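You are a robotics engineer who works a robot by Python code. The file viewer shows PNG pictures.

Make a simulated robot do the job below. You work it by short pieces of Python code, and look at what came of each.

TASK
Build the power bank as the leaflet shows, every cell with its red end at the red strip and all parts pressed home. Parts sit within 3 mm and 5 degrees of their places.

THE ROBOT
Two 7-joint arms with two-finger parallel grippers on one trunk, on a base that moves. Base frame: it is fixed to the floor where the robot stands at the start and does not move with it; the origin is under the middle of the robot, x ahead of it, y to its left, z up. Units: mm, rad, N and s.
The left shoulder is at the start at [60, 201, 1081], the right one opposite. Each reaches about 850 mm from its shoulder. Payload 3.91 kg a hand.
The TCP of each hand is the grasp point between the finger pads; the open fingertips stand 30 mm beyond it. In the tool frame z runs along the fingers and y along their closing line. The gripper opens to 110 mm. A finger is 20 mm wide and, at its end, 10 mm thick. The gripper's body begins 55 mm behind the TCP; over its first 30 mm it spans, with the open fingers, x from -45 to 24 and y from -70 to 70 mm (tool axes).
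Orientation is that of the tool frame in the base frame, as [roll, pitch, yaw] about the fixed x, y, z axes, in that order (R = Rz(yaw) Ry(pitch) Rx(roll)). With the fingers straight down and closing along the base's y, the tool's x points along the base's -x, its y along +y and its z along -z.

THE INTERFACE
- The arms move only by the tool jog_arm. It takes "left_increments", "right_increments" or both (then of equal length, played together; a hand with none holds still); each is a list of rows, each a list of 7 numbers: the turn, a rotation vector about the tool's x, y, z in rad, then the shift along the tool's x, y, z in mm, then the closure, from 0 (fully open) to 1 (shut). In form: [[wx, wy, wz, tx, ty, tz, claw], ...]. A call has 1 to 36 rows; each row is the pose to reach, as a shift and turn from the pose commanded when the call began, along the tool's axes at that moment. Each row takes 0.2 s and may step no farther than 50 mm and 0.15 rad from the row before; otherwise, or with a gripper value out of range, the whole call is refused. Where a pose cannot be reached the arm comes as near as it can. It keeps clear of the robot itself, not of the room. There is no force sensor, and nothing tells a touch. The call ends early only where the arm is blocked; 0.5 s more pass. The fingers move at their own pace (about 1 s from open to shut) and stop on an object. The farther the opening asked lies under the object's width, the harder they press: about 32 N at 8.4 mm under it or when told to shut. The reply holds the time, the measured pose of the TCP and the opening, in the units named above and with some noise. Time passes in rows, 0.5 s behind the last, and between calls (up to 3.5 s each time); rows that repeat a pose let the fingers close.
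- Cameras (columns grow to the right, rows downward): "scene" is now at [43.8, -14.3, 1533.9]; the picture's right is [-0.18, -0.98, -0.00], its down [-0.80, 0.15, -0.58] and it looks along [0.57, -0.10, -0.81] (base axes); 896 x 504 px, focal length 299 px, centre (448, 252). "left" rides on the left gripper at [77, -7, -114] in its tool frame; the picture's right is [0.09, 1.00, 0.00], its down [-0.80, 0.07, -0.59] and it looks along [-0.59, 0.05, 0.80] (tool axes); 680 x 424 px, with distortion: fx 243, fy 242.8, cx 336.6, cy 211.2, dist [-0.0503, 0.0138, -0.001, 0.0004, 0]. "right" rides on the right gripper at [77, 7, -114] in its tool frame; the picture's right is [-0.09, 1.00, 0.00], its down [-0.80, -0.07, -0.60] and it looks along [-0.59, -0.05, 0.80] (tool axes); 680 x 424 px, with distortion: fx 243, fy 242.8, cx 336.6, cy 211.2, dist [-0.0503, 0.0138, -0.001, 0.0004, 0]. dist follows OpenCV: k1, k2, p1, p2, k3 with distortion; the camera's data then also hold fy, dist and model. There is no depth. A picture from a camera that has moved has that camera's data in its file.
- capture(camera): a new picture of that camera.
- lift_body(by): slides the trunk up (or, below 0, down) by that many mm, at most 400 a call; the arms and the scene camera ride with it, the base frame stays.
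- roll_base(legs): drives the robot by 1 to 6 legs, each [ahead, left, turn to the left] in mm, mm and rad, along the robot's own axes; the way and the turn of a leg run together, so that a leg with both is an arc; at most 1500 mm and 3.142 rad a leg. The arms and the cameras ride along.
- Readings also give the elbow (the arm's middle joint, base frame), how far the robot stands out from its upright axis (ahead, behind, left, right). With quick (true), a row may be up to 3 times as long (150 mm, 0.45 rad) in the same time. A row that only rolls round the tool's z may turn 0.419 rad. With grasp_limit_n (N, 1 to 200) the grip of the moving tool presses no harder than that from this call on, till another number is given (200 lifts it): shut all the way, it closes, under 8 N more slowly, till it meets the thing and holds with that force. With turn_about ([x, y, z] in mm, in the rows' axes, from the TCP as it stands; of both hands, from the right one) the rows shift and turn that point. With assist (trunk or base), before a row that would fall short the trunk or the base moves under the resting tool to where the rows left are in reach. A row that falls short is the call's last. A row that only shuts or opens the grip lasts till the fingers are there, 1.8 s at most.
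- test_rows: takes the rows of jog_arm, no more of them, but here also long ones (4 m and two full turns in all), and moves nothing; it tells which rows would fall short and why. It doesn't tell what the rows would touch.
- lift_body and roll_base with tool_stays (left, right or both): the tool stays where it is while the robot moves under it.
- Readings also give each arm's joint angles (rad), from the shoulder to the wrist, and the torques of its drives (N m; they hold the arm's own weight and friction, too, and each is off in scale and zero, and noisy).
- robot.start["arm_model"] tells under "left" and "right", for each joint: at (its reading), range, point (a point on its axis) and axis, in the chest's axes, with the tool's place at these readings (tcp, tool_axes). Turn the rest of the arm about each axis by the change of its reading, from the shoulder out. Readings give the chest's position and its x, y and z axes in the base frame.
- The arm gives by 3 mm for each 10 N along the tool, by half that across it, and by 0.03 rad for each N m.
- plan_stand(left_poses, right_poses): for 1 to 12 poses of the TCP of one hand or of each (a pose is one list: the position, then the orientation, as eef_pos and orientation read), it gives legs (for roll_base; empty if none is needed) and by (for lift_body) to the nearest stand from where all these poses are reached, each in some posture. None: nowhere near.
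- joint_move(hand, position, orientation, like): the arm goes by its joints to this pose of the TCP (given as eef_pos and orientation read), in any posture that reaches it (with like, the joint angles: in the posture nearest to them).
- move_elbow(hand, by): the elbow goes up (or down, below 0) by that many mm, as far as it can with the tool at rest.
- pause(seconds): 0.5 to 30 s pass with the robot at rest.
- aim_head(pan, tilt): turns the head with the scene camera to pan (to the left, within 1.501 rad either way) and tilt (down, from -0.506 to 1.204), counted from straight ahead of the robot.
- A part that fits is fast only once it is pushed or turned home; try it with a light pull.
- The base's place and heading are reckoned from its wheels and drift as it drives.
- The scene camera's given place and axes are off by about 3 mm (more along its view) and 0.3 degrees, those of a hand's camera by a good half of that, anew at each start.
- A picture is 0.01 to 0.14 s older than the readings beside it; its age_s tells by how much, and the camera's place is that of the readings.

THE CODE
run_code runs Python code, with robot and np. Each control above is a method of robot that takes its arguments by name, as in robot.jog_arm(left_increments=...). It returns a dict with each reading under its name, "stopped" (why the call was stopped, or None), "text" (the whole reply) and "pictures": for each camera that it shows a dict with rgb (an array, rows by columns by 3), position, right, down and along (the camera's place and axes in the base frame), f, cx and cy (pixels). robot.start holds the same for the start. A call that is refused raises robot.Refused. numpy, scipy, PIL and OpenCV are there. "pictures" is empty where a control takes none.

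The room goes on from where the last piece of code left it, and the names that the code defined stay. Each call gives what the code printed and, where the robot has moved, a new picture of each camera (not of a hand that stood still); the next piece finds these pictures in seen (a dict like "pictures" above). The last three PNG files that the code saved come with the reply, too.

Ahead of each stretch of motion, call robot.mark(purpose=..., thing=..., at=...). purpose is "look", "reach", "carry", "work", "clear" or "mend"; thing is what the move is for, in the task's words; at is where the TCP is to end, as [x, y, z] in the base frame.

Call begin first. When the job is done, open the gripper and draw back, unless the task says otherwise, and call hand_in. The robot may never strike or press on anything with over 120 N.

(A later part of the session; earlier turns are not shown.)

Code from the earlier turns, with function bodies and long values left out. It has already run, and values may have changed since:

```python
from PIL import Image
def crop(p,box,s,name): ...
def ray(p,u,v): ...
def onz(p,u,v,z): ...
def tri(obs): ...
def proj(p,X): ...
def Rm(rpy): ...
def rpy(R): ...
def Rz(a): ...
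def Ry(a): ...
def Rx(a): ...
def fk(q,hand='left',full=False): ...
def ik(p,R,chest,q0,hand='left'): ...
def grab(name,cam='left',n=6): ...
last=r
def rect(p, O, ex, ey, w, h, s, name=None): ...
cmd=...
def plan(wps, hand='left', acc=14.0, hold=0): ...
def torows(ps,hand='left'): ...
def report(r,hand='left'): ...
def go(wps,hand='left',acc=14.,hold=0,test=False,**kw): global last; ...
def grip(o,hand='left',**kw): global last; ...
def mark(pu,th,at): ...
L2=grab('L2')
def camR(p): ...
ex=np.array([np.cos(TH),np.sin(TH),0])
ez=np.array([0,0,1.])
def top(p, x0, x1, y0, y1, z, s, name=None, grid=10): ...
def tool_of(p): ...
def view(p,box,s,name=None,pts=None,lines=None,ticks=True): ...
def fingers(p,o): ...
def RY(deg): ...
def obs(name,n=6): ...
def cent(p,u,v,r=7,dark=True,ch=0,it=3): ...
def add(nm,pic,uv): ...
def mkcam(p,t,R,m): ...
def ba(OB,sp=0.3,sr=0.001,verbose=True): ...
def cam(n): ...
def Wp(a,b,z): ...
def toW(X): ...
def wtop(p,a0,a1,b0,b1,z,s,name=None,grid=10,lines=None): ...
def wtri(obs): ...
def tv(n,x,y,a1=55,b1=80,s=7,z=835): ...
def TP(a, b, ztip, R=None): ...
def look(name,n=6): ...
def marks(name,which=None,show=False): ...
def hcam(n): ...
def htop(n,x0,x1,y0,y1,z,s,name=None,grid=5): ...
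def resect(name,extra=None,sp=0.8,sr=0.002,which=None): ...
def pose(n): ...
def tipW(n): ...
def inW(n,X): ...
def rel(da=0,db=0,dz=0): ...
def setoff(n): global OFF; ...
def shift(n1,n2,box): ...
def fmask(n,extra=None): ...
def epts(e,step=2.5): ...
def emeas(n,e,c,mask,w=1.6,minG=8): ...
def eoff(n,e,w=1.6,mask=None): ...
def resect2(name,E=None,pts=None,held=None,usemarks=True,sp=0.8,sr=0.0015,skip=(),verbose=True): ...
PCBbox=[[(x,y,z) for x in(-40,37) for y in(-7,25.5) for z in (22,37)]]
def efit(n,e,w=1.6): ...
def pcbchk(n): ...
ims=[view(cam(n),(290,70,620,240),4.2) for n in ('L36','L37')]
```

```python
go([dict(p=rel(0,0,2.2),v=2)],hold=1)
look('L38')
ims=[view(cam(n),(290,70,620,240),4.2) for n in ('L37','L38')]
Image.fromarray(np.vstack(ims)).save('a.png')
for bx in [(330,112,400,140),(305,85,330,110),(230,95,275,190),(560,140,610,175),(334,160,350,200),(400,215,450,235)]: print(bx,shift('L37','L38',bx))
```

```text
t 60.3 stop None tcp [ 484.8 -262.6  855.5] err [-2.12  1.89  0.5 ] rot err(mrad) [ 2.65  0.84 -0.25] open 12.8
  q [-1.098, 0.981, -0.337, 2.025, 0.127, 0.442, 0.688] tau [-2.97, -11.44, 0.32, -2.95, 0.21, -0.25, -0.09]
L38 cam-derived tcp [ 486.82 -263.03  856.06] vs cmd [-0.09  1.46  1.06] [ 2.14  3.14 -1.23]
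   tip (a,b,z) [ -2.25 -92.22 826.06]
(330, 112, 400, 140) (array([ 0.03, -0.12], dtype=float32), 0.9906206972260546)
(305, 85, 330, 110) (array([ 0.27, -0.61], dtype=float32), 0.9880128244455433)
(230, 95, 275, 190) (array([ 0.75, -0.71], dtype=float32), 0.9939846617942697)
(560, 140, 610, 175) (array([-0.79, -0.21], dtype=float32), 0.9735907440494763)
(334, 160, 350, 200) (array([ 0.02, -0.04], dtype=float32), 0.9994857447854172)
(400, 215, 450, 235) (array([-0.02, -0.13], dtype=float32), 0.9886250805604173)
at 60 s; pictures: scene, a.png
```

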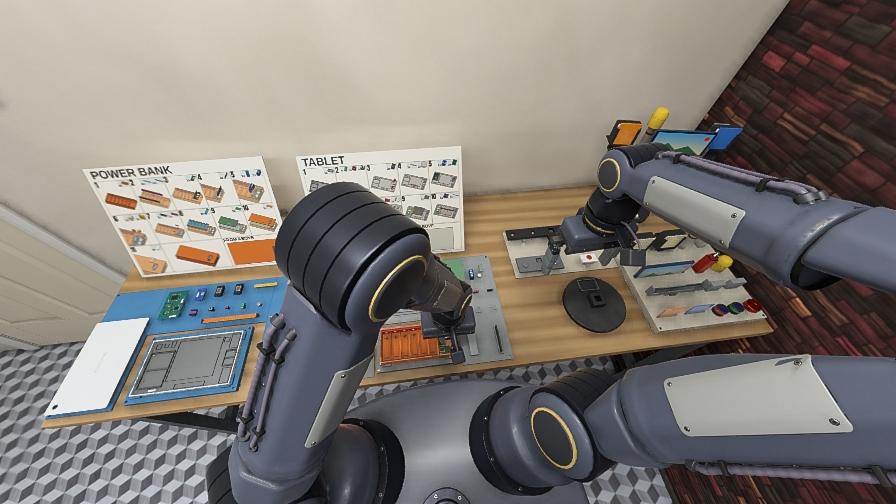

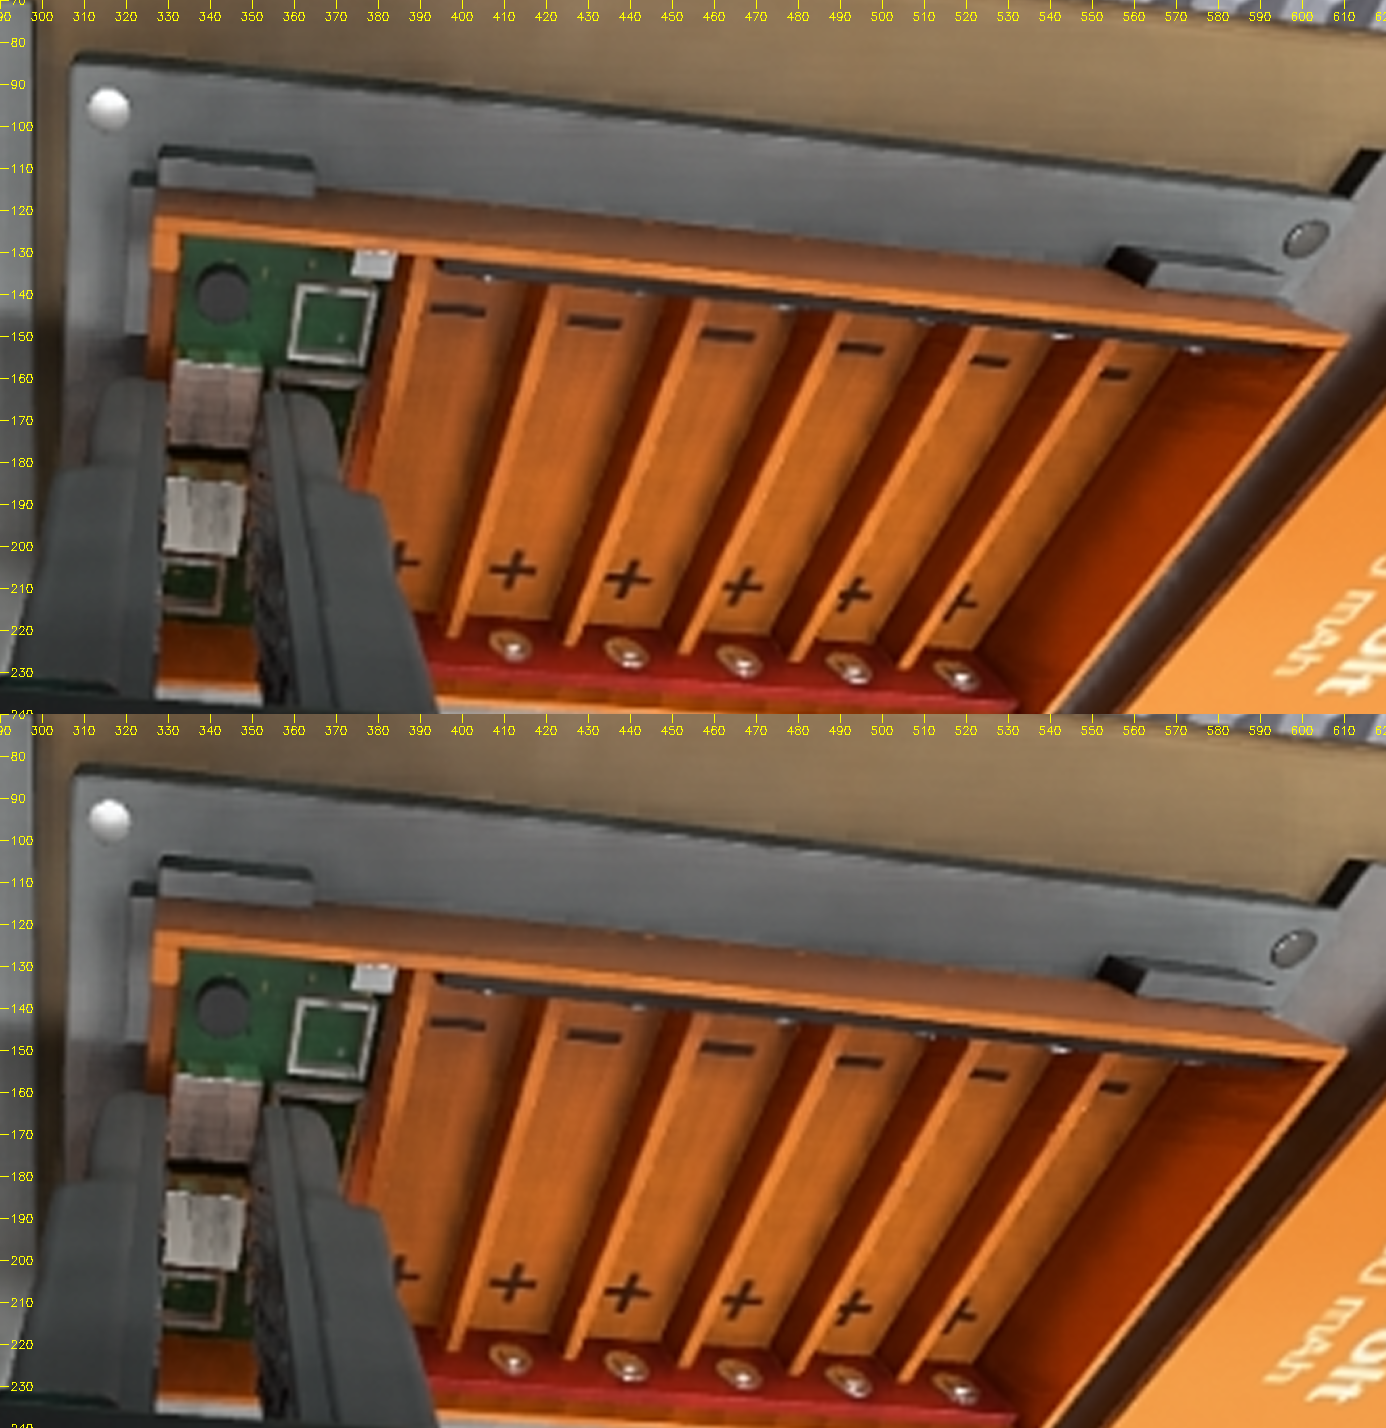

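```python
mark('clear','circuit board',Wp(-2,-93,853.5))
go([dict(p=rel(0,0,-4.6),v=3)])
grip(19)
look('L39');resect2('L39',held=PCBbox)
ims=[wtop(n,-55,35,-228,-198,821,10,None,5) for n in ('L4','L24','L26','L29')]
Image.fromarray(np.hstack(ims)).save('a.png')
for n in ('L4','L24','L26','L29'): print(toW(cam(n)['position']))
view(L2,(190,115,290,185),10,'b.png');
```

```text
t 61.0 stop None tcp [ 487.1 -261.9  852.6] err [0.18 2.59 2.2 ] rot err(mrad) [ 2.65  0.84 -0.25] open 12.8
  q [-1.096, 0.988, -0.337, 2.023, 0.127, 0.435, 0.688] tau [-2.6, -9.2, 0.34, -2.83, 0.28, -0.44, -0.04]
t 61.8 stop None tcp [ 485.9 -264.1  853.2] err [-1.02  0.39  2.8 ] rot err(mrad) [ 6.64  0.6  -1.25] open 18.6
  q [-1.098, 0.99, -0.337, 2.021, 0.127, 0.436, 0.689] tau [-2.09, -9.82, -0.41, -0.79, 0.06, 0.17, -0.11]
L39 cam-derived tcp [ 487.61 -264.72  854.19] vs cmd [ 0.69 -0.23  3.79] [ 2.21 -1.05 -2.49]
   tip (a,b,z) [ -1.24 -93.85 824.19]
   resect2 {'farO': 7, 'farI': 19, 'nearO': 52, 'nearI': 51, 'leftO': 29, 'leftI': 28, 'partL': 9} pts 7 [-0.73 -0.73 -0.17] [-0.07  0.24  1.5 ] med px 0.11 tip [ -1.93 -94.62 824.02]
[ -55.33  -26.27 1041.55]
[  1.01 -74.53 996.2 ]
[ -66.41 -168.74  975.89]
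[ -77.5  -100.03  986.91]
at 62 s; pictures: scene, left, a.png, b.png
```

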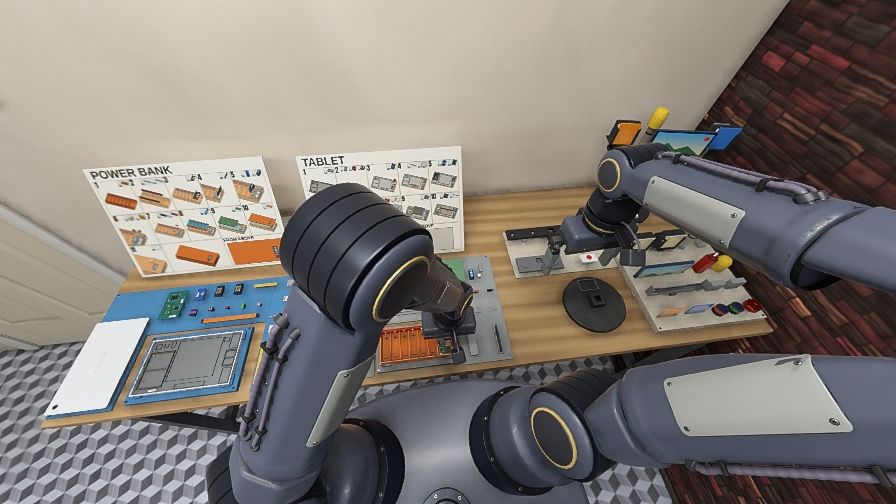

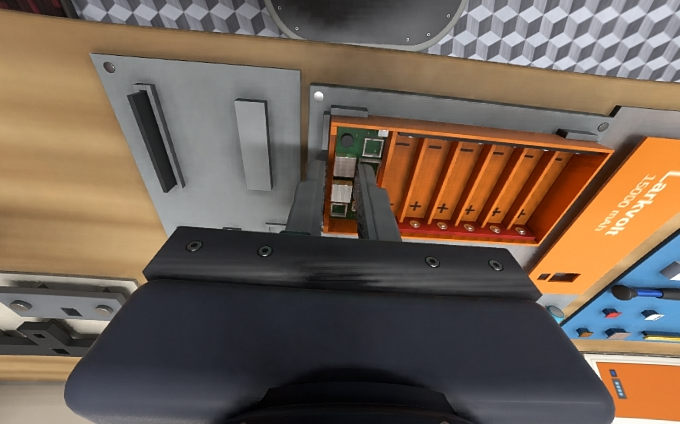

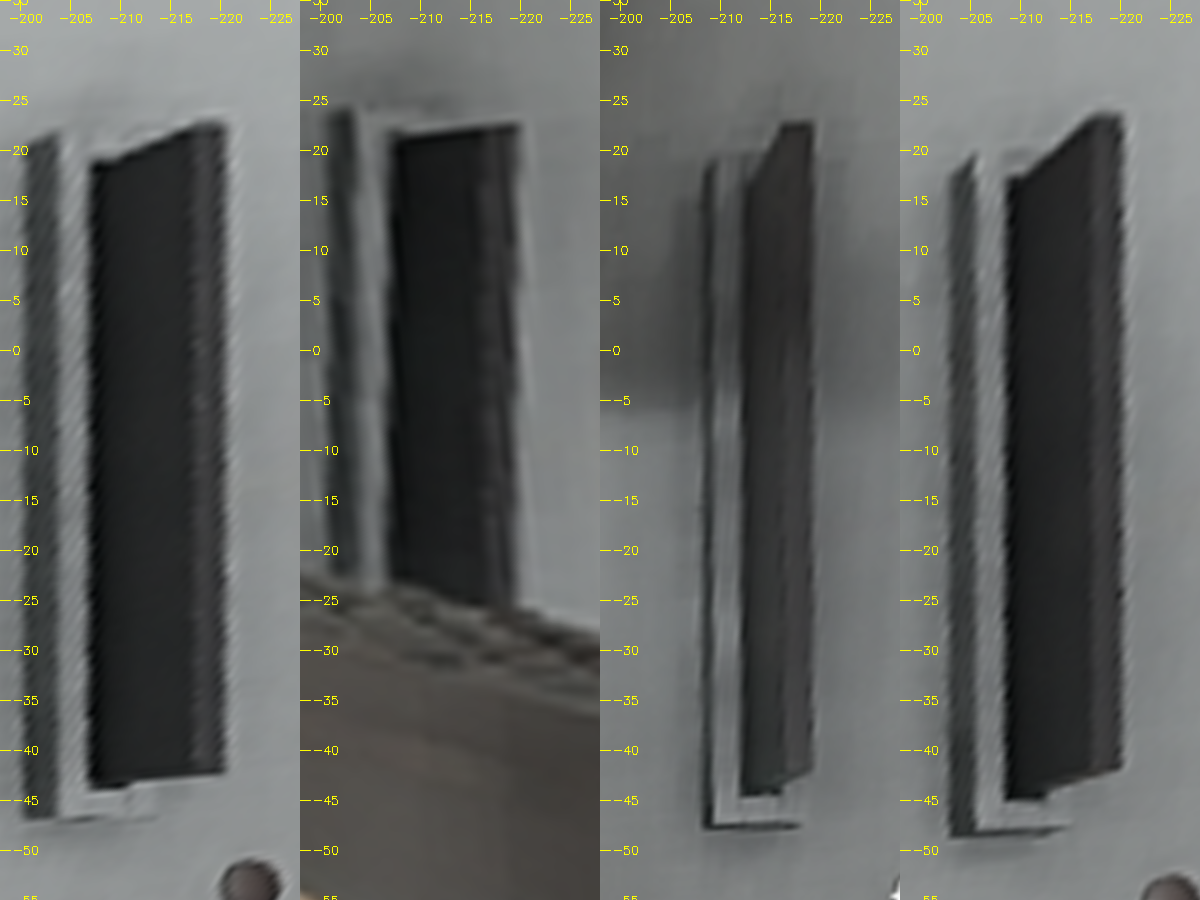

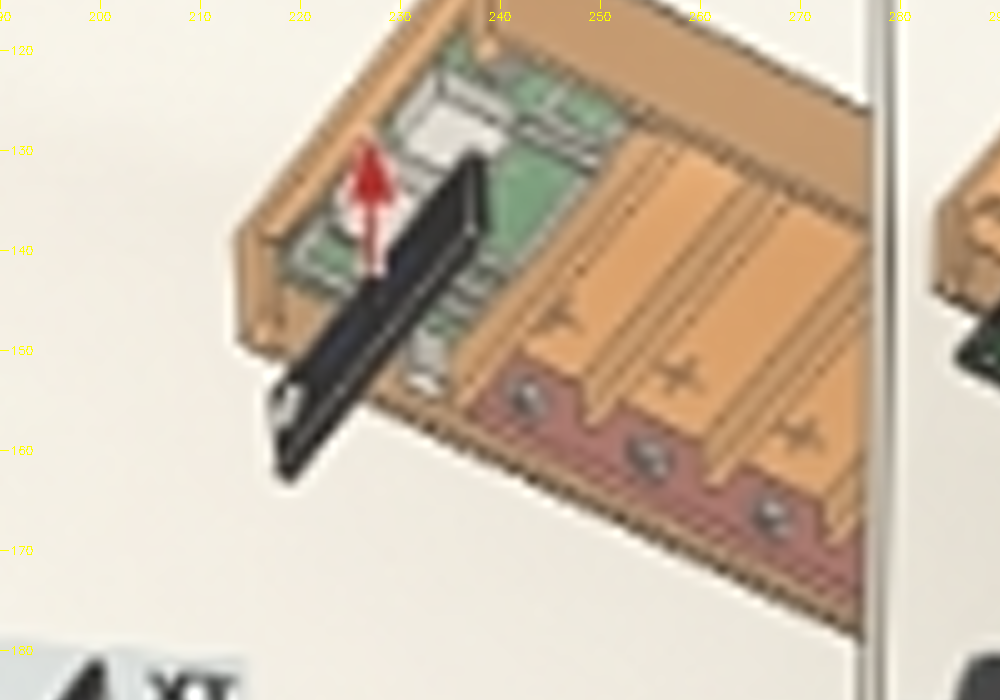

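```python
def go2(wl,wr,acc=14.):
    global last
    pl=plan(wl,'left',acc);pr=plan(wr,'right',acc);n=max(len(pl),len(pr));assert n<=36
    pl+=[pl[-1]]*(n-len(pl));pr+=[pr[-1]]*(n-len(pr))
    r=robot.jog_arm(left_increments=torows(pl,'left'),right_increments=torows(pr,'right'));last=r
    cmd['left']=list(pl[-1]);cmd['right']=list(pr[-1]);report(r,'left');report(r,'right')
    if r['stopped']: print(r['text'])
OFF=np.array([-0.4,0.8,2.8])
mark('reach','end panel',TP(-10.3,-217.3,817))
go2([dict(p=TP(-2,-94.3,850),v=14,b=10),dict(p=TP(-10.3,-217.3,848),o=14,b=10),dict(p=TP(-10.3,-217.3,830),v=10)],[dict(p=cmd['right'][0]+[-20,-90,0],v=20)])
look('L40');resect2('L40',usemarks=False);setoff('L40')
R2=grab('R2','right')
ims=[wtop('L40',-55,35,-232,-202,823,10,None,5),wtop('L26',-55,35,-232,-202,823,10,None,5),wtop('L29',-55,35,-232,-202,823,10,None,5)]
Image.fromarray(np.hstack(ims)).save('a.png')
rect(R2,Wp(-50,-219,830),ex,-ez,85,32,12,'b.png');
```

```text
t 64.8 stop None tcp [ 468.4 -385.2  858.1] err [-3.27  2.95  0.9 ] rot err(mrad) [-1.24  6.08  0.75] open 14.9
  q [-1.251, 1.152, -0.293, 1.674, 0.183, 0.656, 0.867] tau [-1.8, -13.57, -1.05, -3.08, 0.0, 0.02, -0.07]
t 64.8 stop None tcp [ 492.  -611.4 1068.8] err [-0.3  0.2  0.3] rot err(mrad) [ 1.6  3.  -1.6] open 109.9
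  q [-0.082, -0.122, -0.518, 1.948, -0.41, 1.178, -0.3] tau [-2.04, -3.49, 2.3, -5.63, -0.01, 0.11, 0.11]
L40 cam-derived tcp [ 469.79 -386.27  858.16] vs cmd [-1.89  1.88  0.96] [-2.81  4.35 -0.92]
   tip (a,b,z) [ -11.97 -216.4   828.16]
   resect2 {'farO': 50, 'farI': 50, 'nearO': 40, 'nearI': 39, 'leftI': 4, 'partL': 28, 'partR': 28, 'postNO': 3, 'postNI': 3, 'postNa': 3} pts 0 [ 0.36 -0.07  0.  ] [ 1.81 -0.22  0.71] med px 0.19 tip [ -11.61 -216.4   828.16]
   OFF [-1.65  1.78  0.96]
at 65 s; pictures: scene, right, left, a.png, b.png
```

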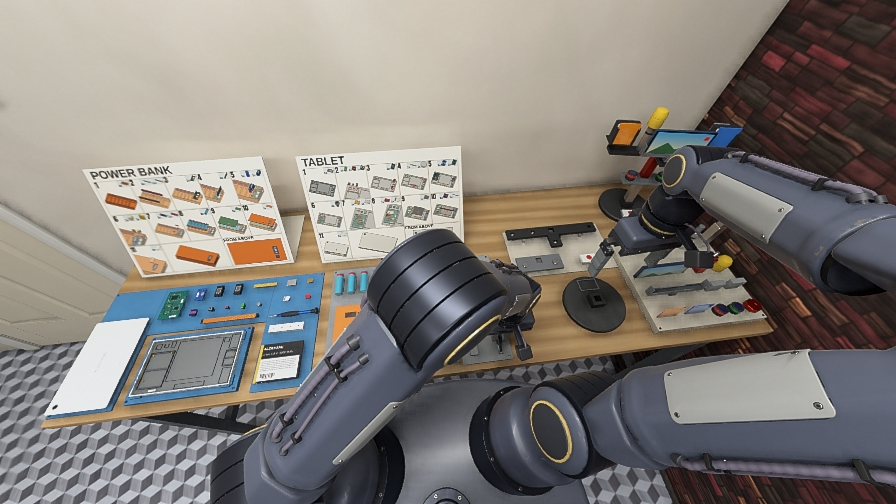

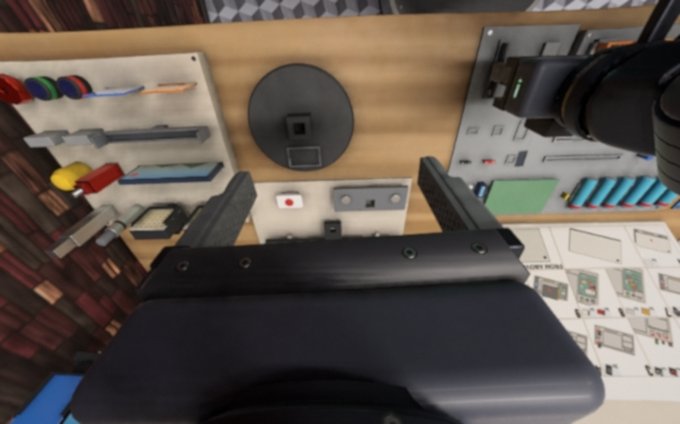

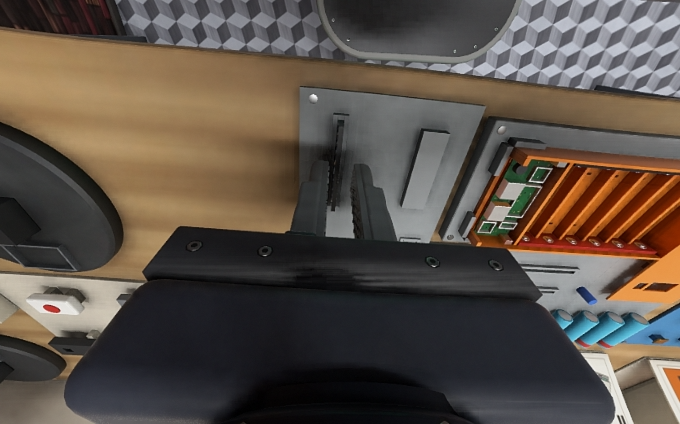

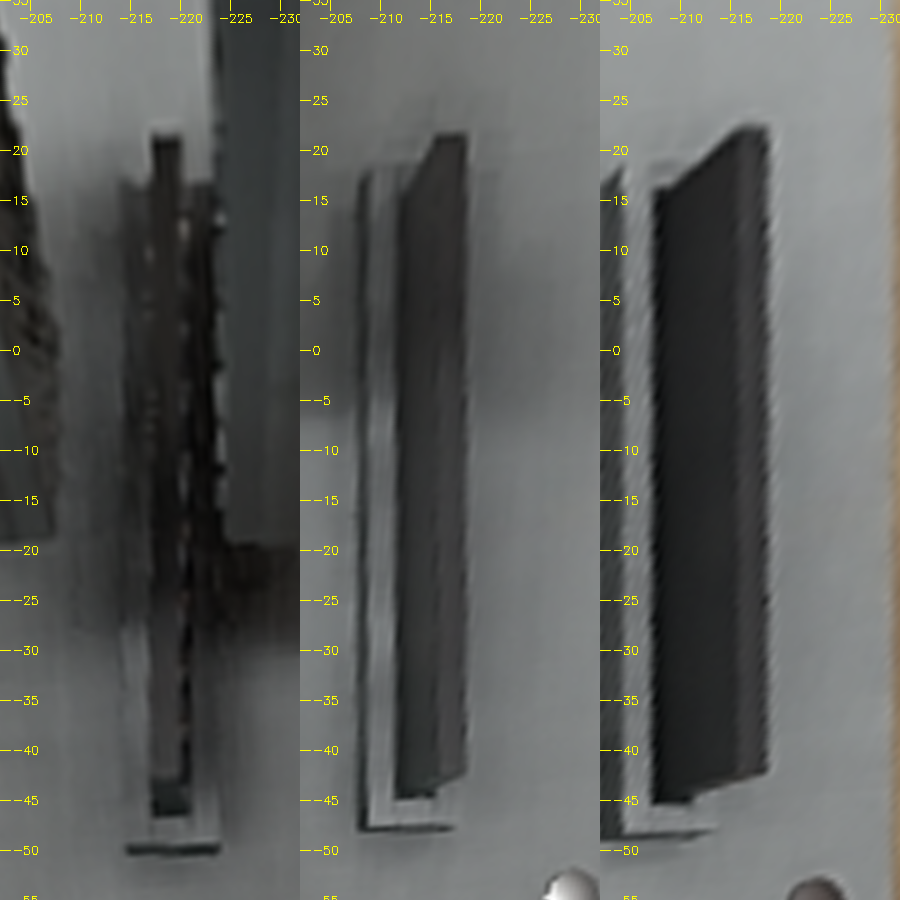

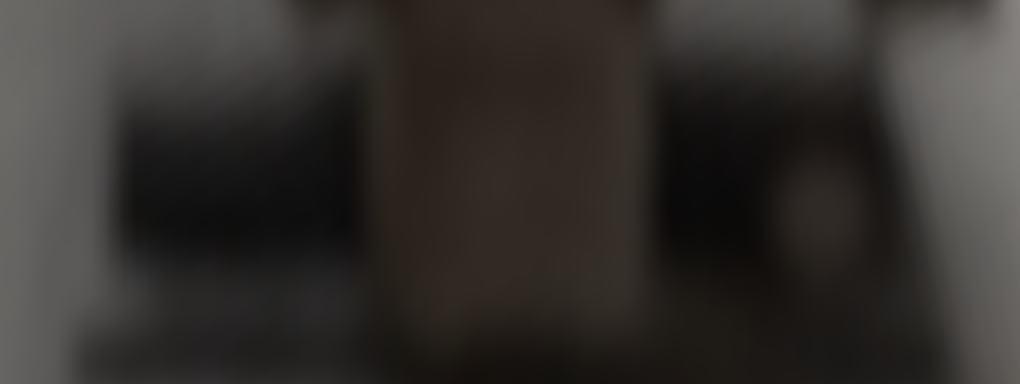

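```python
go([dict(p=TP(-10.65,-218.5,817.0),v=6)],acc=6)
grip(0,grasp_limit_n=22)
look('L41');resect2('L41',usemarks=False)
p_=cmd['left'][0].copy()
OFF=np.array([-0.5,1.2,2.5])
t=TP(-0.35,-102.2,849.3)
mark('carry','end panel',TP(-0.35,-101.6,828.6))
go([dict(p=p_+[0,0,10],v=8,b=2),dict(p=p_+[0,0,40],v=22,b=12),dict(p=TP(-0.35,-102.2,857),v=32,b=5),dict(p=t,v=5)],acc=10,hold=1)
look('L42')
PNbox=[[(x,y,z) for x in(-34,34) for y in(-2,2) for z in (23,43)]]
resect2('L42',held=PNbox);setoff('L42')
ims=[htop(n,-45,45,-12,12,24,12) for n in ('L41','L42')]+[htop('L42',-45,45,-12,12,42,12),wtop('L42',-45,45,-115,-88,834.6,12,None,5)]
Image.fromarray(np.hstack(ims)).save('a.png')
```

```text
t 65.9 stop None tcp [ 470.7 -390.6  847.2] err [-1.8  -0.29  1.16] rot err(mrad) [-1.24  6.08  0.75] open 14.9
  q [-1.243, 1.185, -0.288, 1.651, 0.185, 0.644, 0.867] tau [-1.55, -13.19, -1.3, -3.23, -0.01, 0.1, -0.08]
t 67.2 stop None tcp [ 470.5 -390.1  847.3] err [-2.    0.21  1.26] rot err(mrad) [7.7  1.55 0.74] open 2.4
  q [-1.248, 1.187, -0.291, 1.648, 0.183, 0.654, 0.873] tau [-2.35, -13.94, -0.61, -3.83, 0.18, -0.43, -0.08]
L41 cam-derived tcp [ 471.44 -390.62  847.53] vs cmd [-1.06 -0.32  1.49] [7.45 3.82 0.09]
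   tip (a,b,z) [ -10.06 -220.34  817.53]
   resect2 {'farO': 52, 'farI': 53, 'nearO': 33, 'nearI': 33, 'partL': 28, 'partR': 28, 'postNO': 3, 'postNI': 3, 'postNa': 3} pts 0 [ 0.57  0.54 -0.02] [ 1.1  -0.26  0.06] med px 0.2 tip [  -9.52 -219.73  817.51]
t 69.7 stop None tcp [ 486.8 -274.2  876.9] err [-1.73  0.04  0.1 ] rot err(mrad) [ 5.76  2.66 -1.26] open 2.1
  q [-1.138, 0.939, -0.358, 1.991, 0.131, 0.527, 0.703] tau [-1.96, -10.52, -0.64, -2.74, 0.05, -0.03, -0.02]
L42 cam-derived tcp [ 487.62 -275.6   878.73] vs cmd [-0.91 -1.36  1.93] [3.86 4.92 0.44]
   tip (a,b,z) [  -0.77 -104.67  848.73]
   resect2 {'farO': 49, 'farI': 48, 'nearO': 66, 'nearI': 63, 'leftO': 29, 'leftI': 28, 'partL': 24, 'partR': 23, 'postNI': 3} pts 10 [ 0.23 -0.01 -0.25] [ 0.54 -0.28 -0.09] med px 0.19 tip [  -0.53 -104.66  848.49]
   OFF [-0.82 -1.24  1.69]
at 70 s; pictures: scene, left, a.png
```

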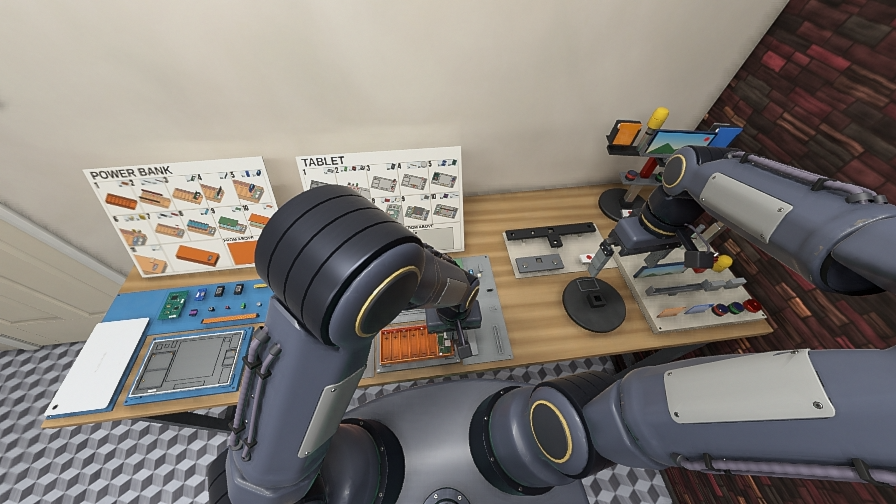

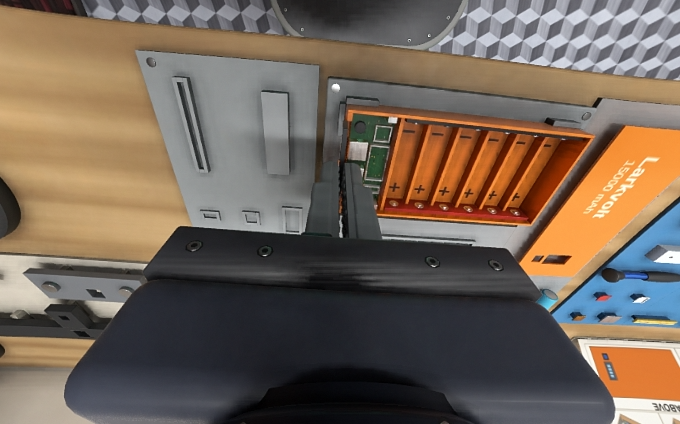

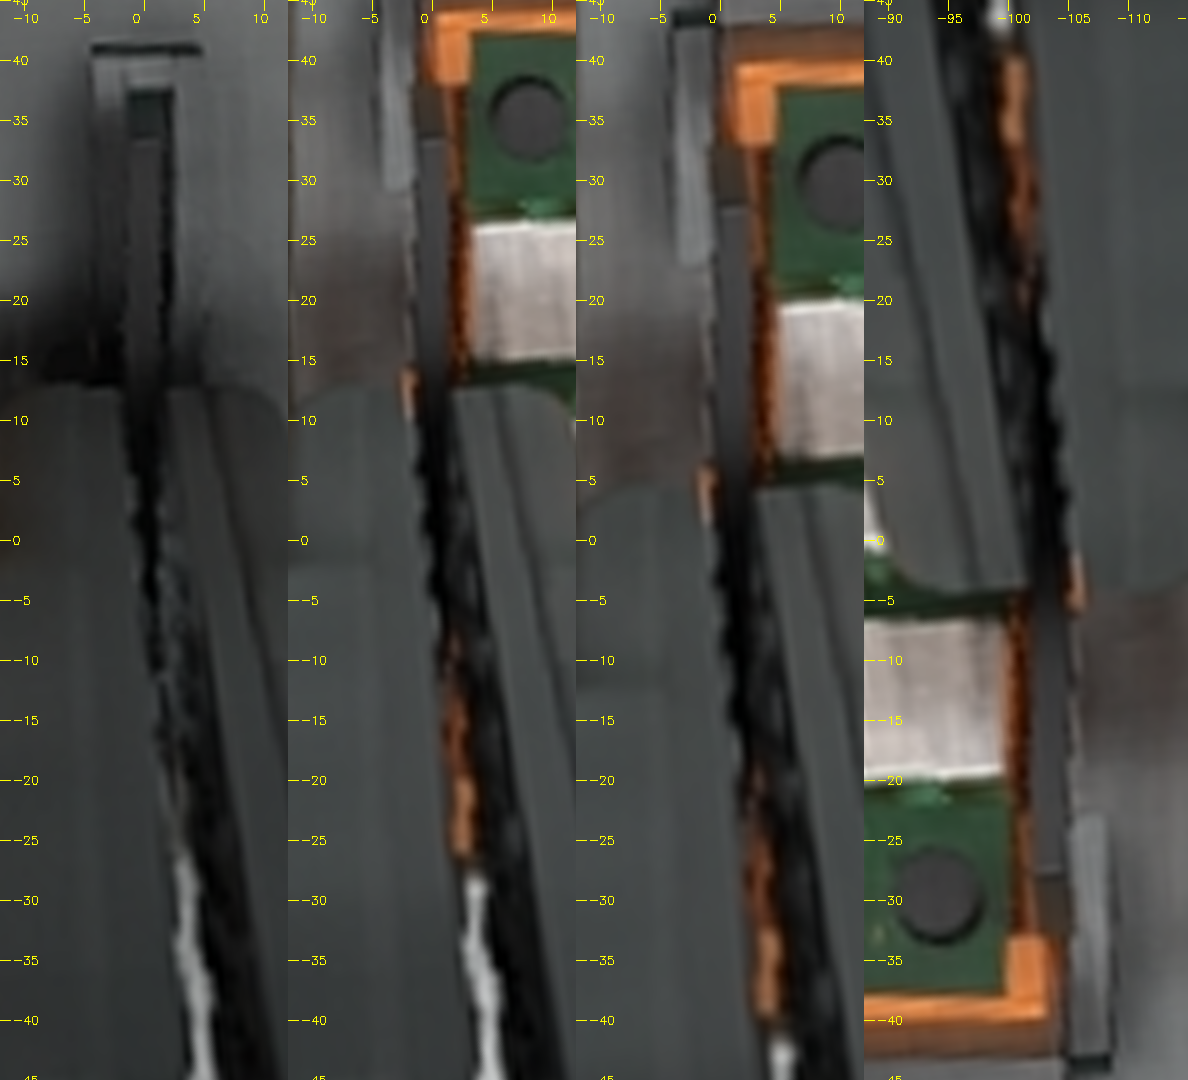

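```python
def pnchk(n):
    resect2(n,held=PNbox)
    print('   panel bottom ends',inW(n,[(33.1,0.4,42.3),(-31.3,0.4,42.3)]))
    ims=[htop(n,-45,45,-12,12,24.5,12),wtop(n,-45,45,-115,-88,834.6,12,None,5)]
    Image.fromarray(np.hstack(ims)).save('a.png')
go([dict(p=rel(0.7,2.2,-0.3),v=2)],hold=2)
look('L43');pnchk('L43')
```

```text
t 70.6 stop None tcp [ 487.  -270.9  876.6] err [-2.36  1.19  0.1 ] rot err(mrad) [ 3.77  2.78 -1.26] open 2.1
  q [-1.133, 0.935, -0.358, 1.998, 0.129, 0.522, 0.698] tau [-2.34, -10.14, -0.77, -2.66, 0.01, 0.0, -0.05]
L43 cam-derived tcp [ 486.84 -271.19  878.17] vs cmd [-2.53  0.9   1.67] [ 2.98  5.65 -0.72]
   tip (a,b,z) [  -1.83 -100.34  848.17]
   resect2 {'farO': 47, 'farI': 47, 'nearO': 66, 'nearI': 63, 'leftO': 29, 'leftI': 28, 'partL': 23, 'partR': 21} pts 9 [ 1.4  -1.39  0.03] [ 0.49 -0.72  0.45] med px 0.11 tip [  -0.33 -101.63  848.2 ]
   panel bottom ends [[ -33.49 -101.18  836.07]
 [  30.9  -101.2   835.74]]
at 71 s; pictures: scene, a.png
```

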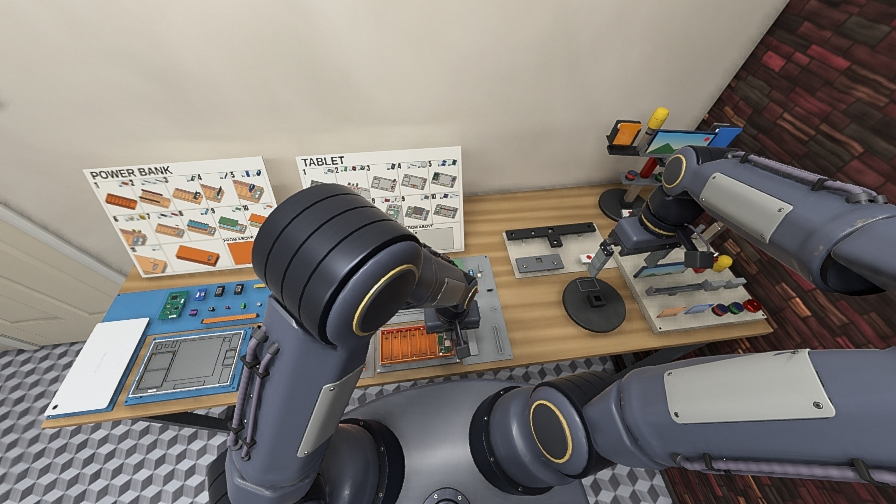

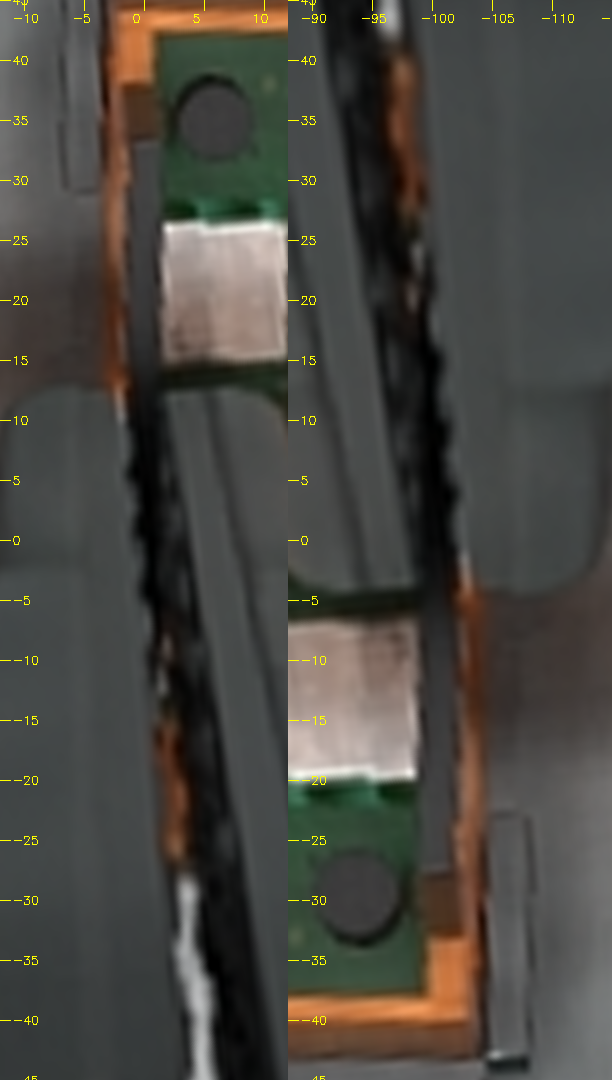

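```python
go([dict(p=rel(0.8,-0.1,-0.2),v=1.5,b=0.2),dict(p=rel(0.8,-0.1,-3.5),v=2)],hold=1)
look('L44');pnchk('L44')
```

```text
t 71.5 stop None tcp [ 488.4 -270.6  874.6] err [-1.75  1.64  1.6 ] rot err(mrad) [ 5.88  4.66 -1.27] open 2.1
  q [-1.126, 0.944, -0.356, 1.997, 0.129, 0.515, 0.695] tau [-2.02, -10.36, -0.62, -2.68, 0.02, -0.07, -0.09]
L44 cam-derived tcp [ 488.72 -273.1   873.52] vs cmd [-1.44 -0.87  0.52] [ 2.29  4.96 -1.12]
   tip (a,b,z) [   0.18 -102.16  843.52]
   resect2 {'farO': 47, 'farI': 47, 'nearO': 66, 'nearI': 64, 'leftO': 29, 'leftI': 28, 'partL': 22, 'partR': 20, 'postNO': 2} pts 10 [0.56 1.41 1.19] [ 2.16 -0.82 -1.24] med px 0.19 tip [   0.68 -100.65  844.72]
   panel bottom ends [[ -32.48 -100.12  832.57]
 [  31.92 -100.28  832.28]]
at 72 s; pictures: scene, left, a.png
```

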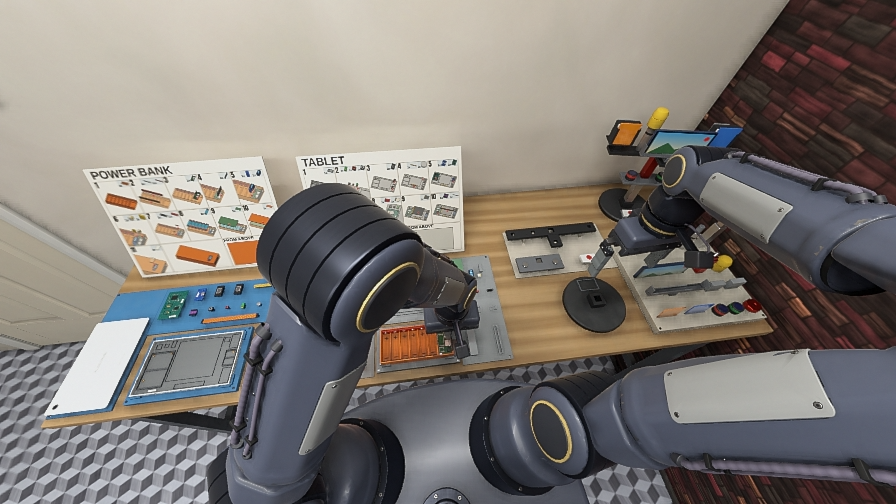

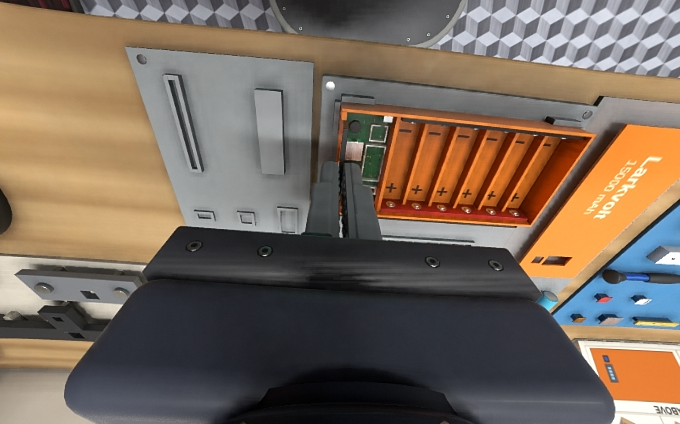

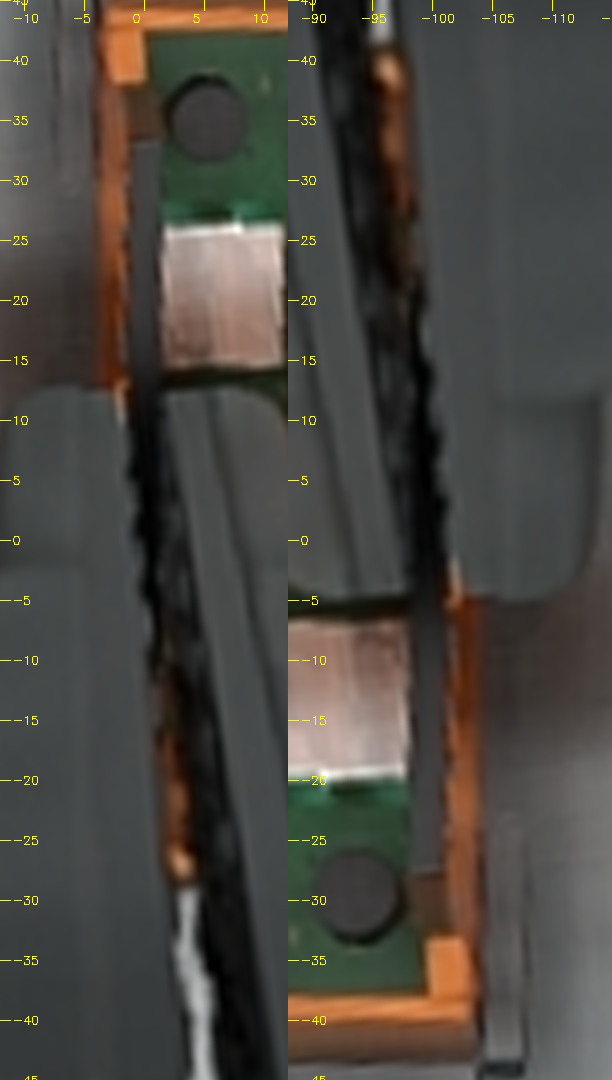

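```python
go([dict(p=rel(0,-1.0,-4.0),v=2)],hold=1)
look('L45');pnchk('L45')
```

```text
t 72.7 stop None tcp [ 487.8 -272.1  871.2] err [-2.29  1.13  2.2 ] rot err(mrad) [ 3.77  2.78 -1.26] open 2.1
  q [-1.122, 0.955, -0.353, 1.995, 0.133, 0.506, 0.695] tau [-2.31, -10.83, -0.97, -2.41, -0.04, 0.08, -0.09]
L45 cam-derived tcp [ 489.43 -272.67  871.51] vs cmd [-0.66  0.56  2.51] [ 3.75  3.94 -0.3 ]
   tip (a,b,z) [   0.9  -101.64  841.51]
   resect2 {'farO': 48, 'farI': 47, 'nearO': 66, 'nearI': 63, 'leftO': 29, 'leftI': 28, 'partL': 23, 'partR': 21} pts 9 [-0.14 -0.11 -0.32] [ 0.77 -0.25 -1.42] med px 0.1 tip [   0.77 -101.73  841.19]
   panel bottom ends [[ -32.38 -101.22  829.02]
 [  32.02 -101.33  828.76]]
at 73 s; pictures: scene, left, a.png
```

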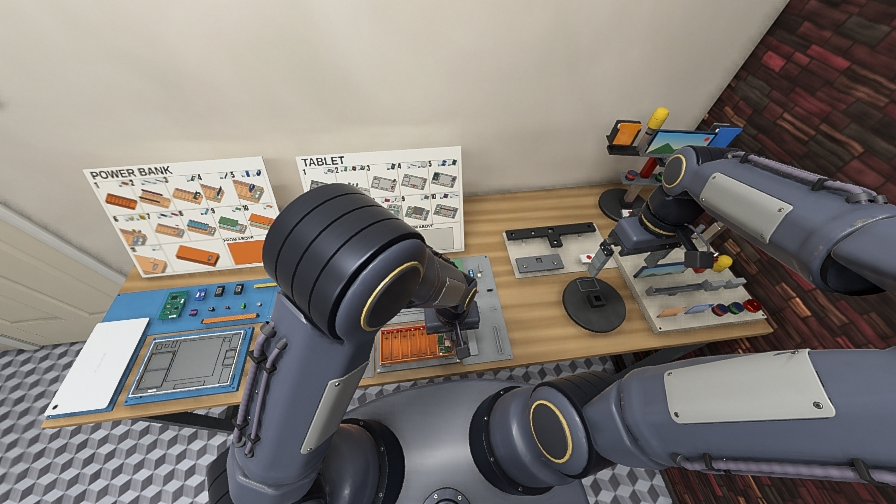

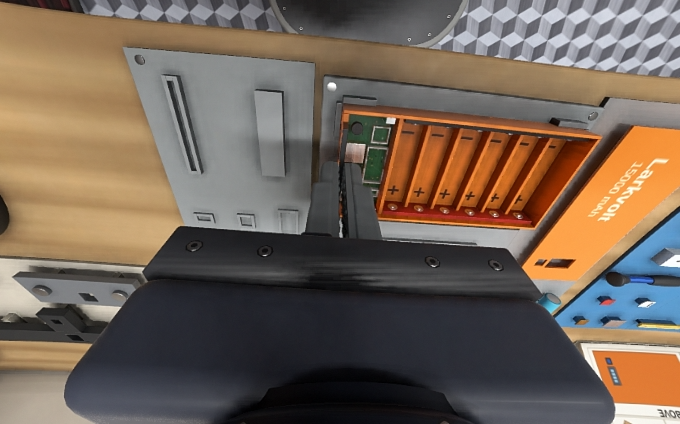

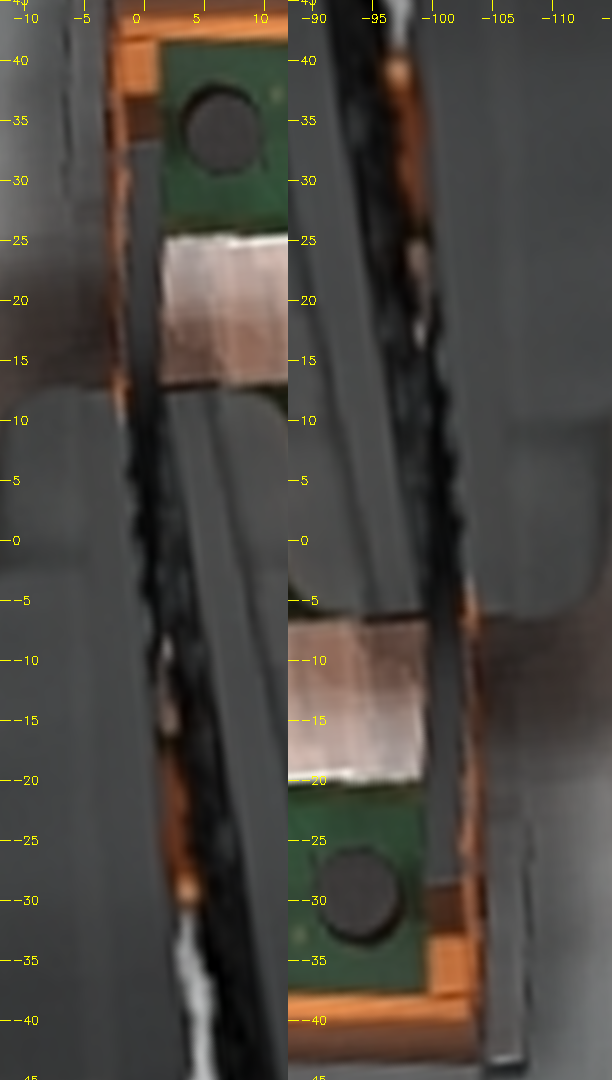

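```python
go([dict(p=rel(-0.1,-0.4,-12.3),v=3.5)])
look('L46');pnchk('L46')
```

```text
t 73.8 stop None tcp [ 488.9 -271.4  858.8] err [-1.07  2.23  2.1 ] rot err(mrad) [ 3.77  2.78 -1.26] open 2.1
  q [-1.112, 0.986, -0.342, 1.993, 0.136, 0.475, 0.691] tau [-2.13, -8.58, -0.09, -2.1, 0.16, -0.41, -0.04]
L46 cam-derived tcp [ 489.08 -272.84  860.77] vs cmd [-0.9   0.79  4.07] [3.78 4.41 0.08]
   tip (a,b,z) [   0.54 -101.83  830.77]
   resect2 {'farO': 47, 'farI': 47, 'nearO': 65, 'nearI': 63, 'leftO': 29, 'leftI': 28, 'partL': 22, 'partR': 20} pts 8 [-0.06  0.15 -0.29] [ 0.75 -0.56 -1.89] med px 0.19 tip [   0.49 -101.66  830.48]
   panel bottom ends [[ -32.66 -101.15  818.32]
 [  31.74 -101.26  818.05]]
at 74 s; pictures: scene, left, a.png
```

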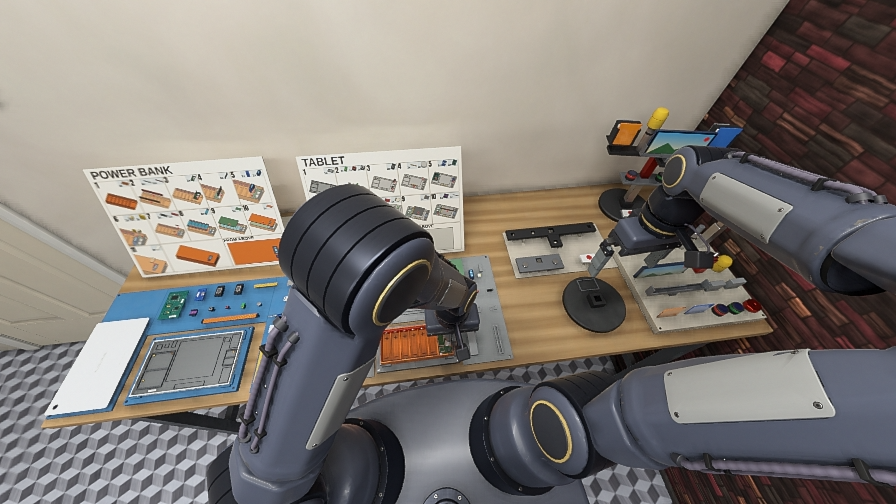

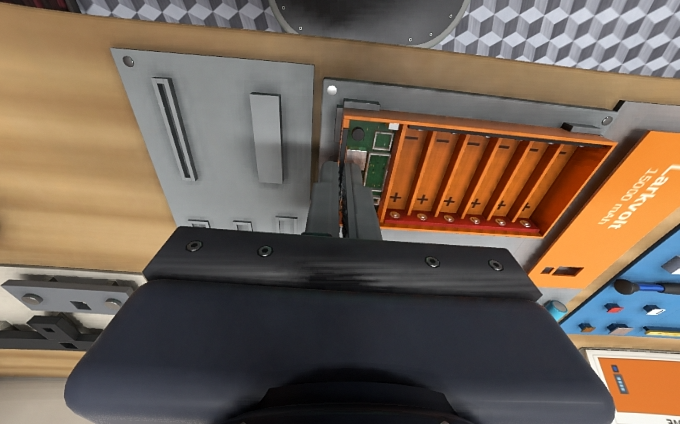

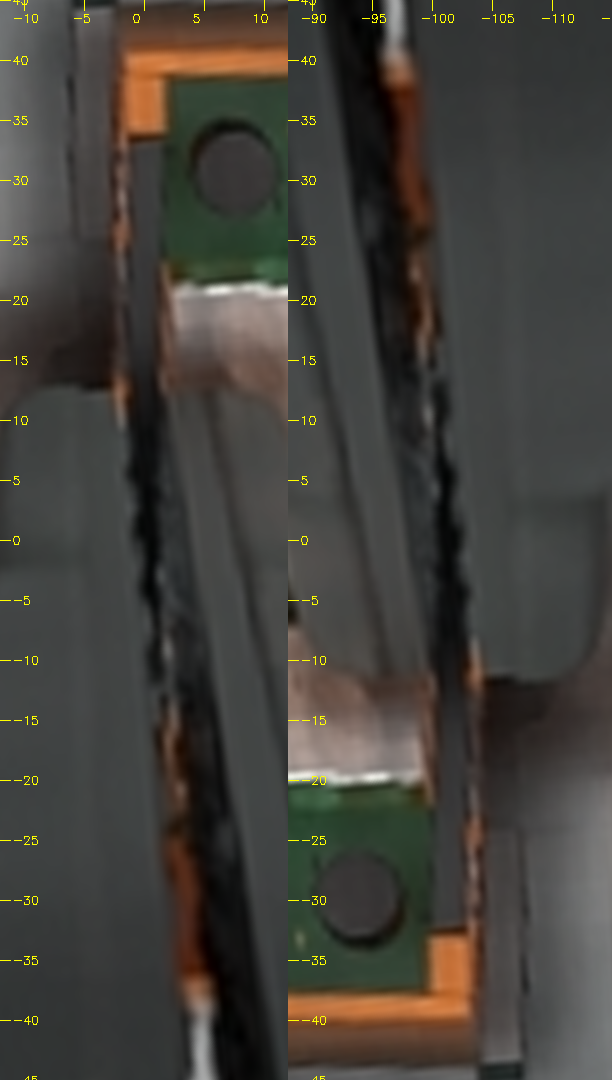

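```python
mark('work','end panel',Wp(0.5,-101.7,859))
go([dict(p=rel(0,0,-6),v=2.5)],hold=1)
look('L47');pnchk('L47')
```

```text
t 74.7 stop None tcp [ 488.1 -272.5  858.7] err [-1.87  1.13  8.  ] rot err(mrad) [ 5.7   1.66 -1.26] open 2.5
  q [-1.112, 0.991, -0.342, 1.99, 0.136, 0.475, 0.693] tau [-1.61, -5.45, 0.91, -1.41, 0.37, -0.86, -0.04]
L47 cam-derived tcp [ 487.48 -273.42  858.54] vs cmd [-2.49  0.21  7.84] [4.7  3.5  0.33]
   tip (a,b,z) [  -0.99 -102.47  828.54]
   resect2 {'farO': 47, 'farI': 47, 'nearO': 65, 'nearI': 62, 'leftO': 29, 'leftI': 28, 'partL': 22, 'partR': 20} pts 8 [1.46 0.81 0.96] [ 0.91 -0.77 -0.88] med px 0.1 tip [   0.44 -101.55  829.51]
   panel bottom ends [[ -32.69 -101.07  817.31]
 [  31.71 -101.1   817.11]]
at 75 s; pictures: scene, a.png
```

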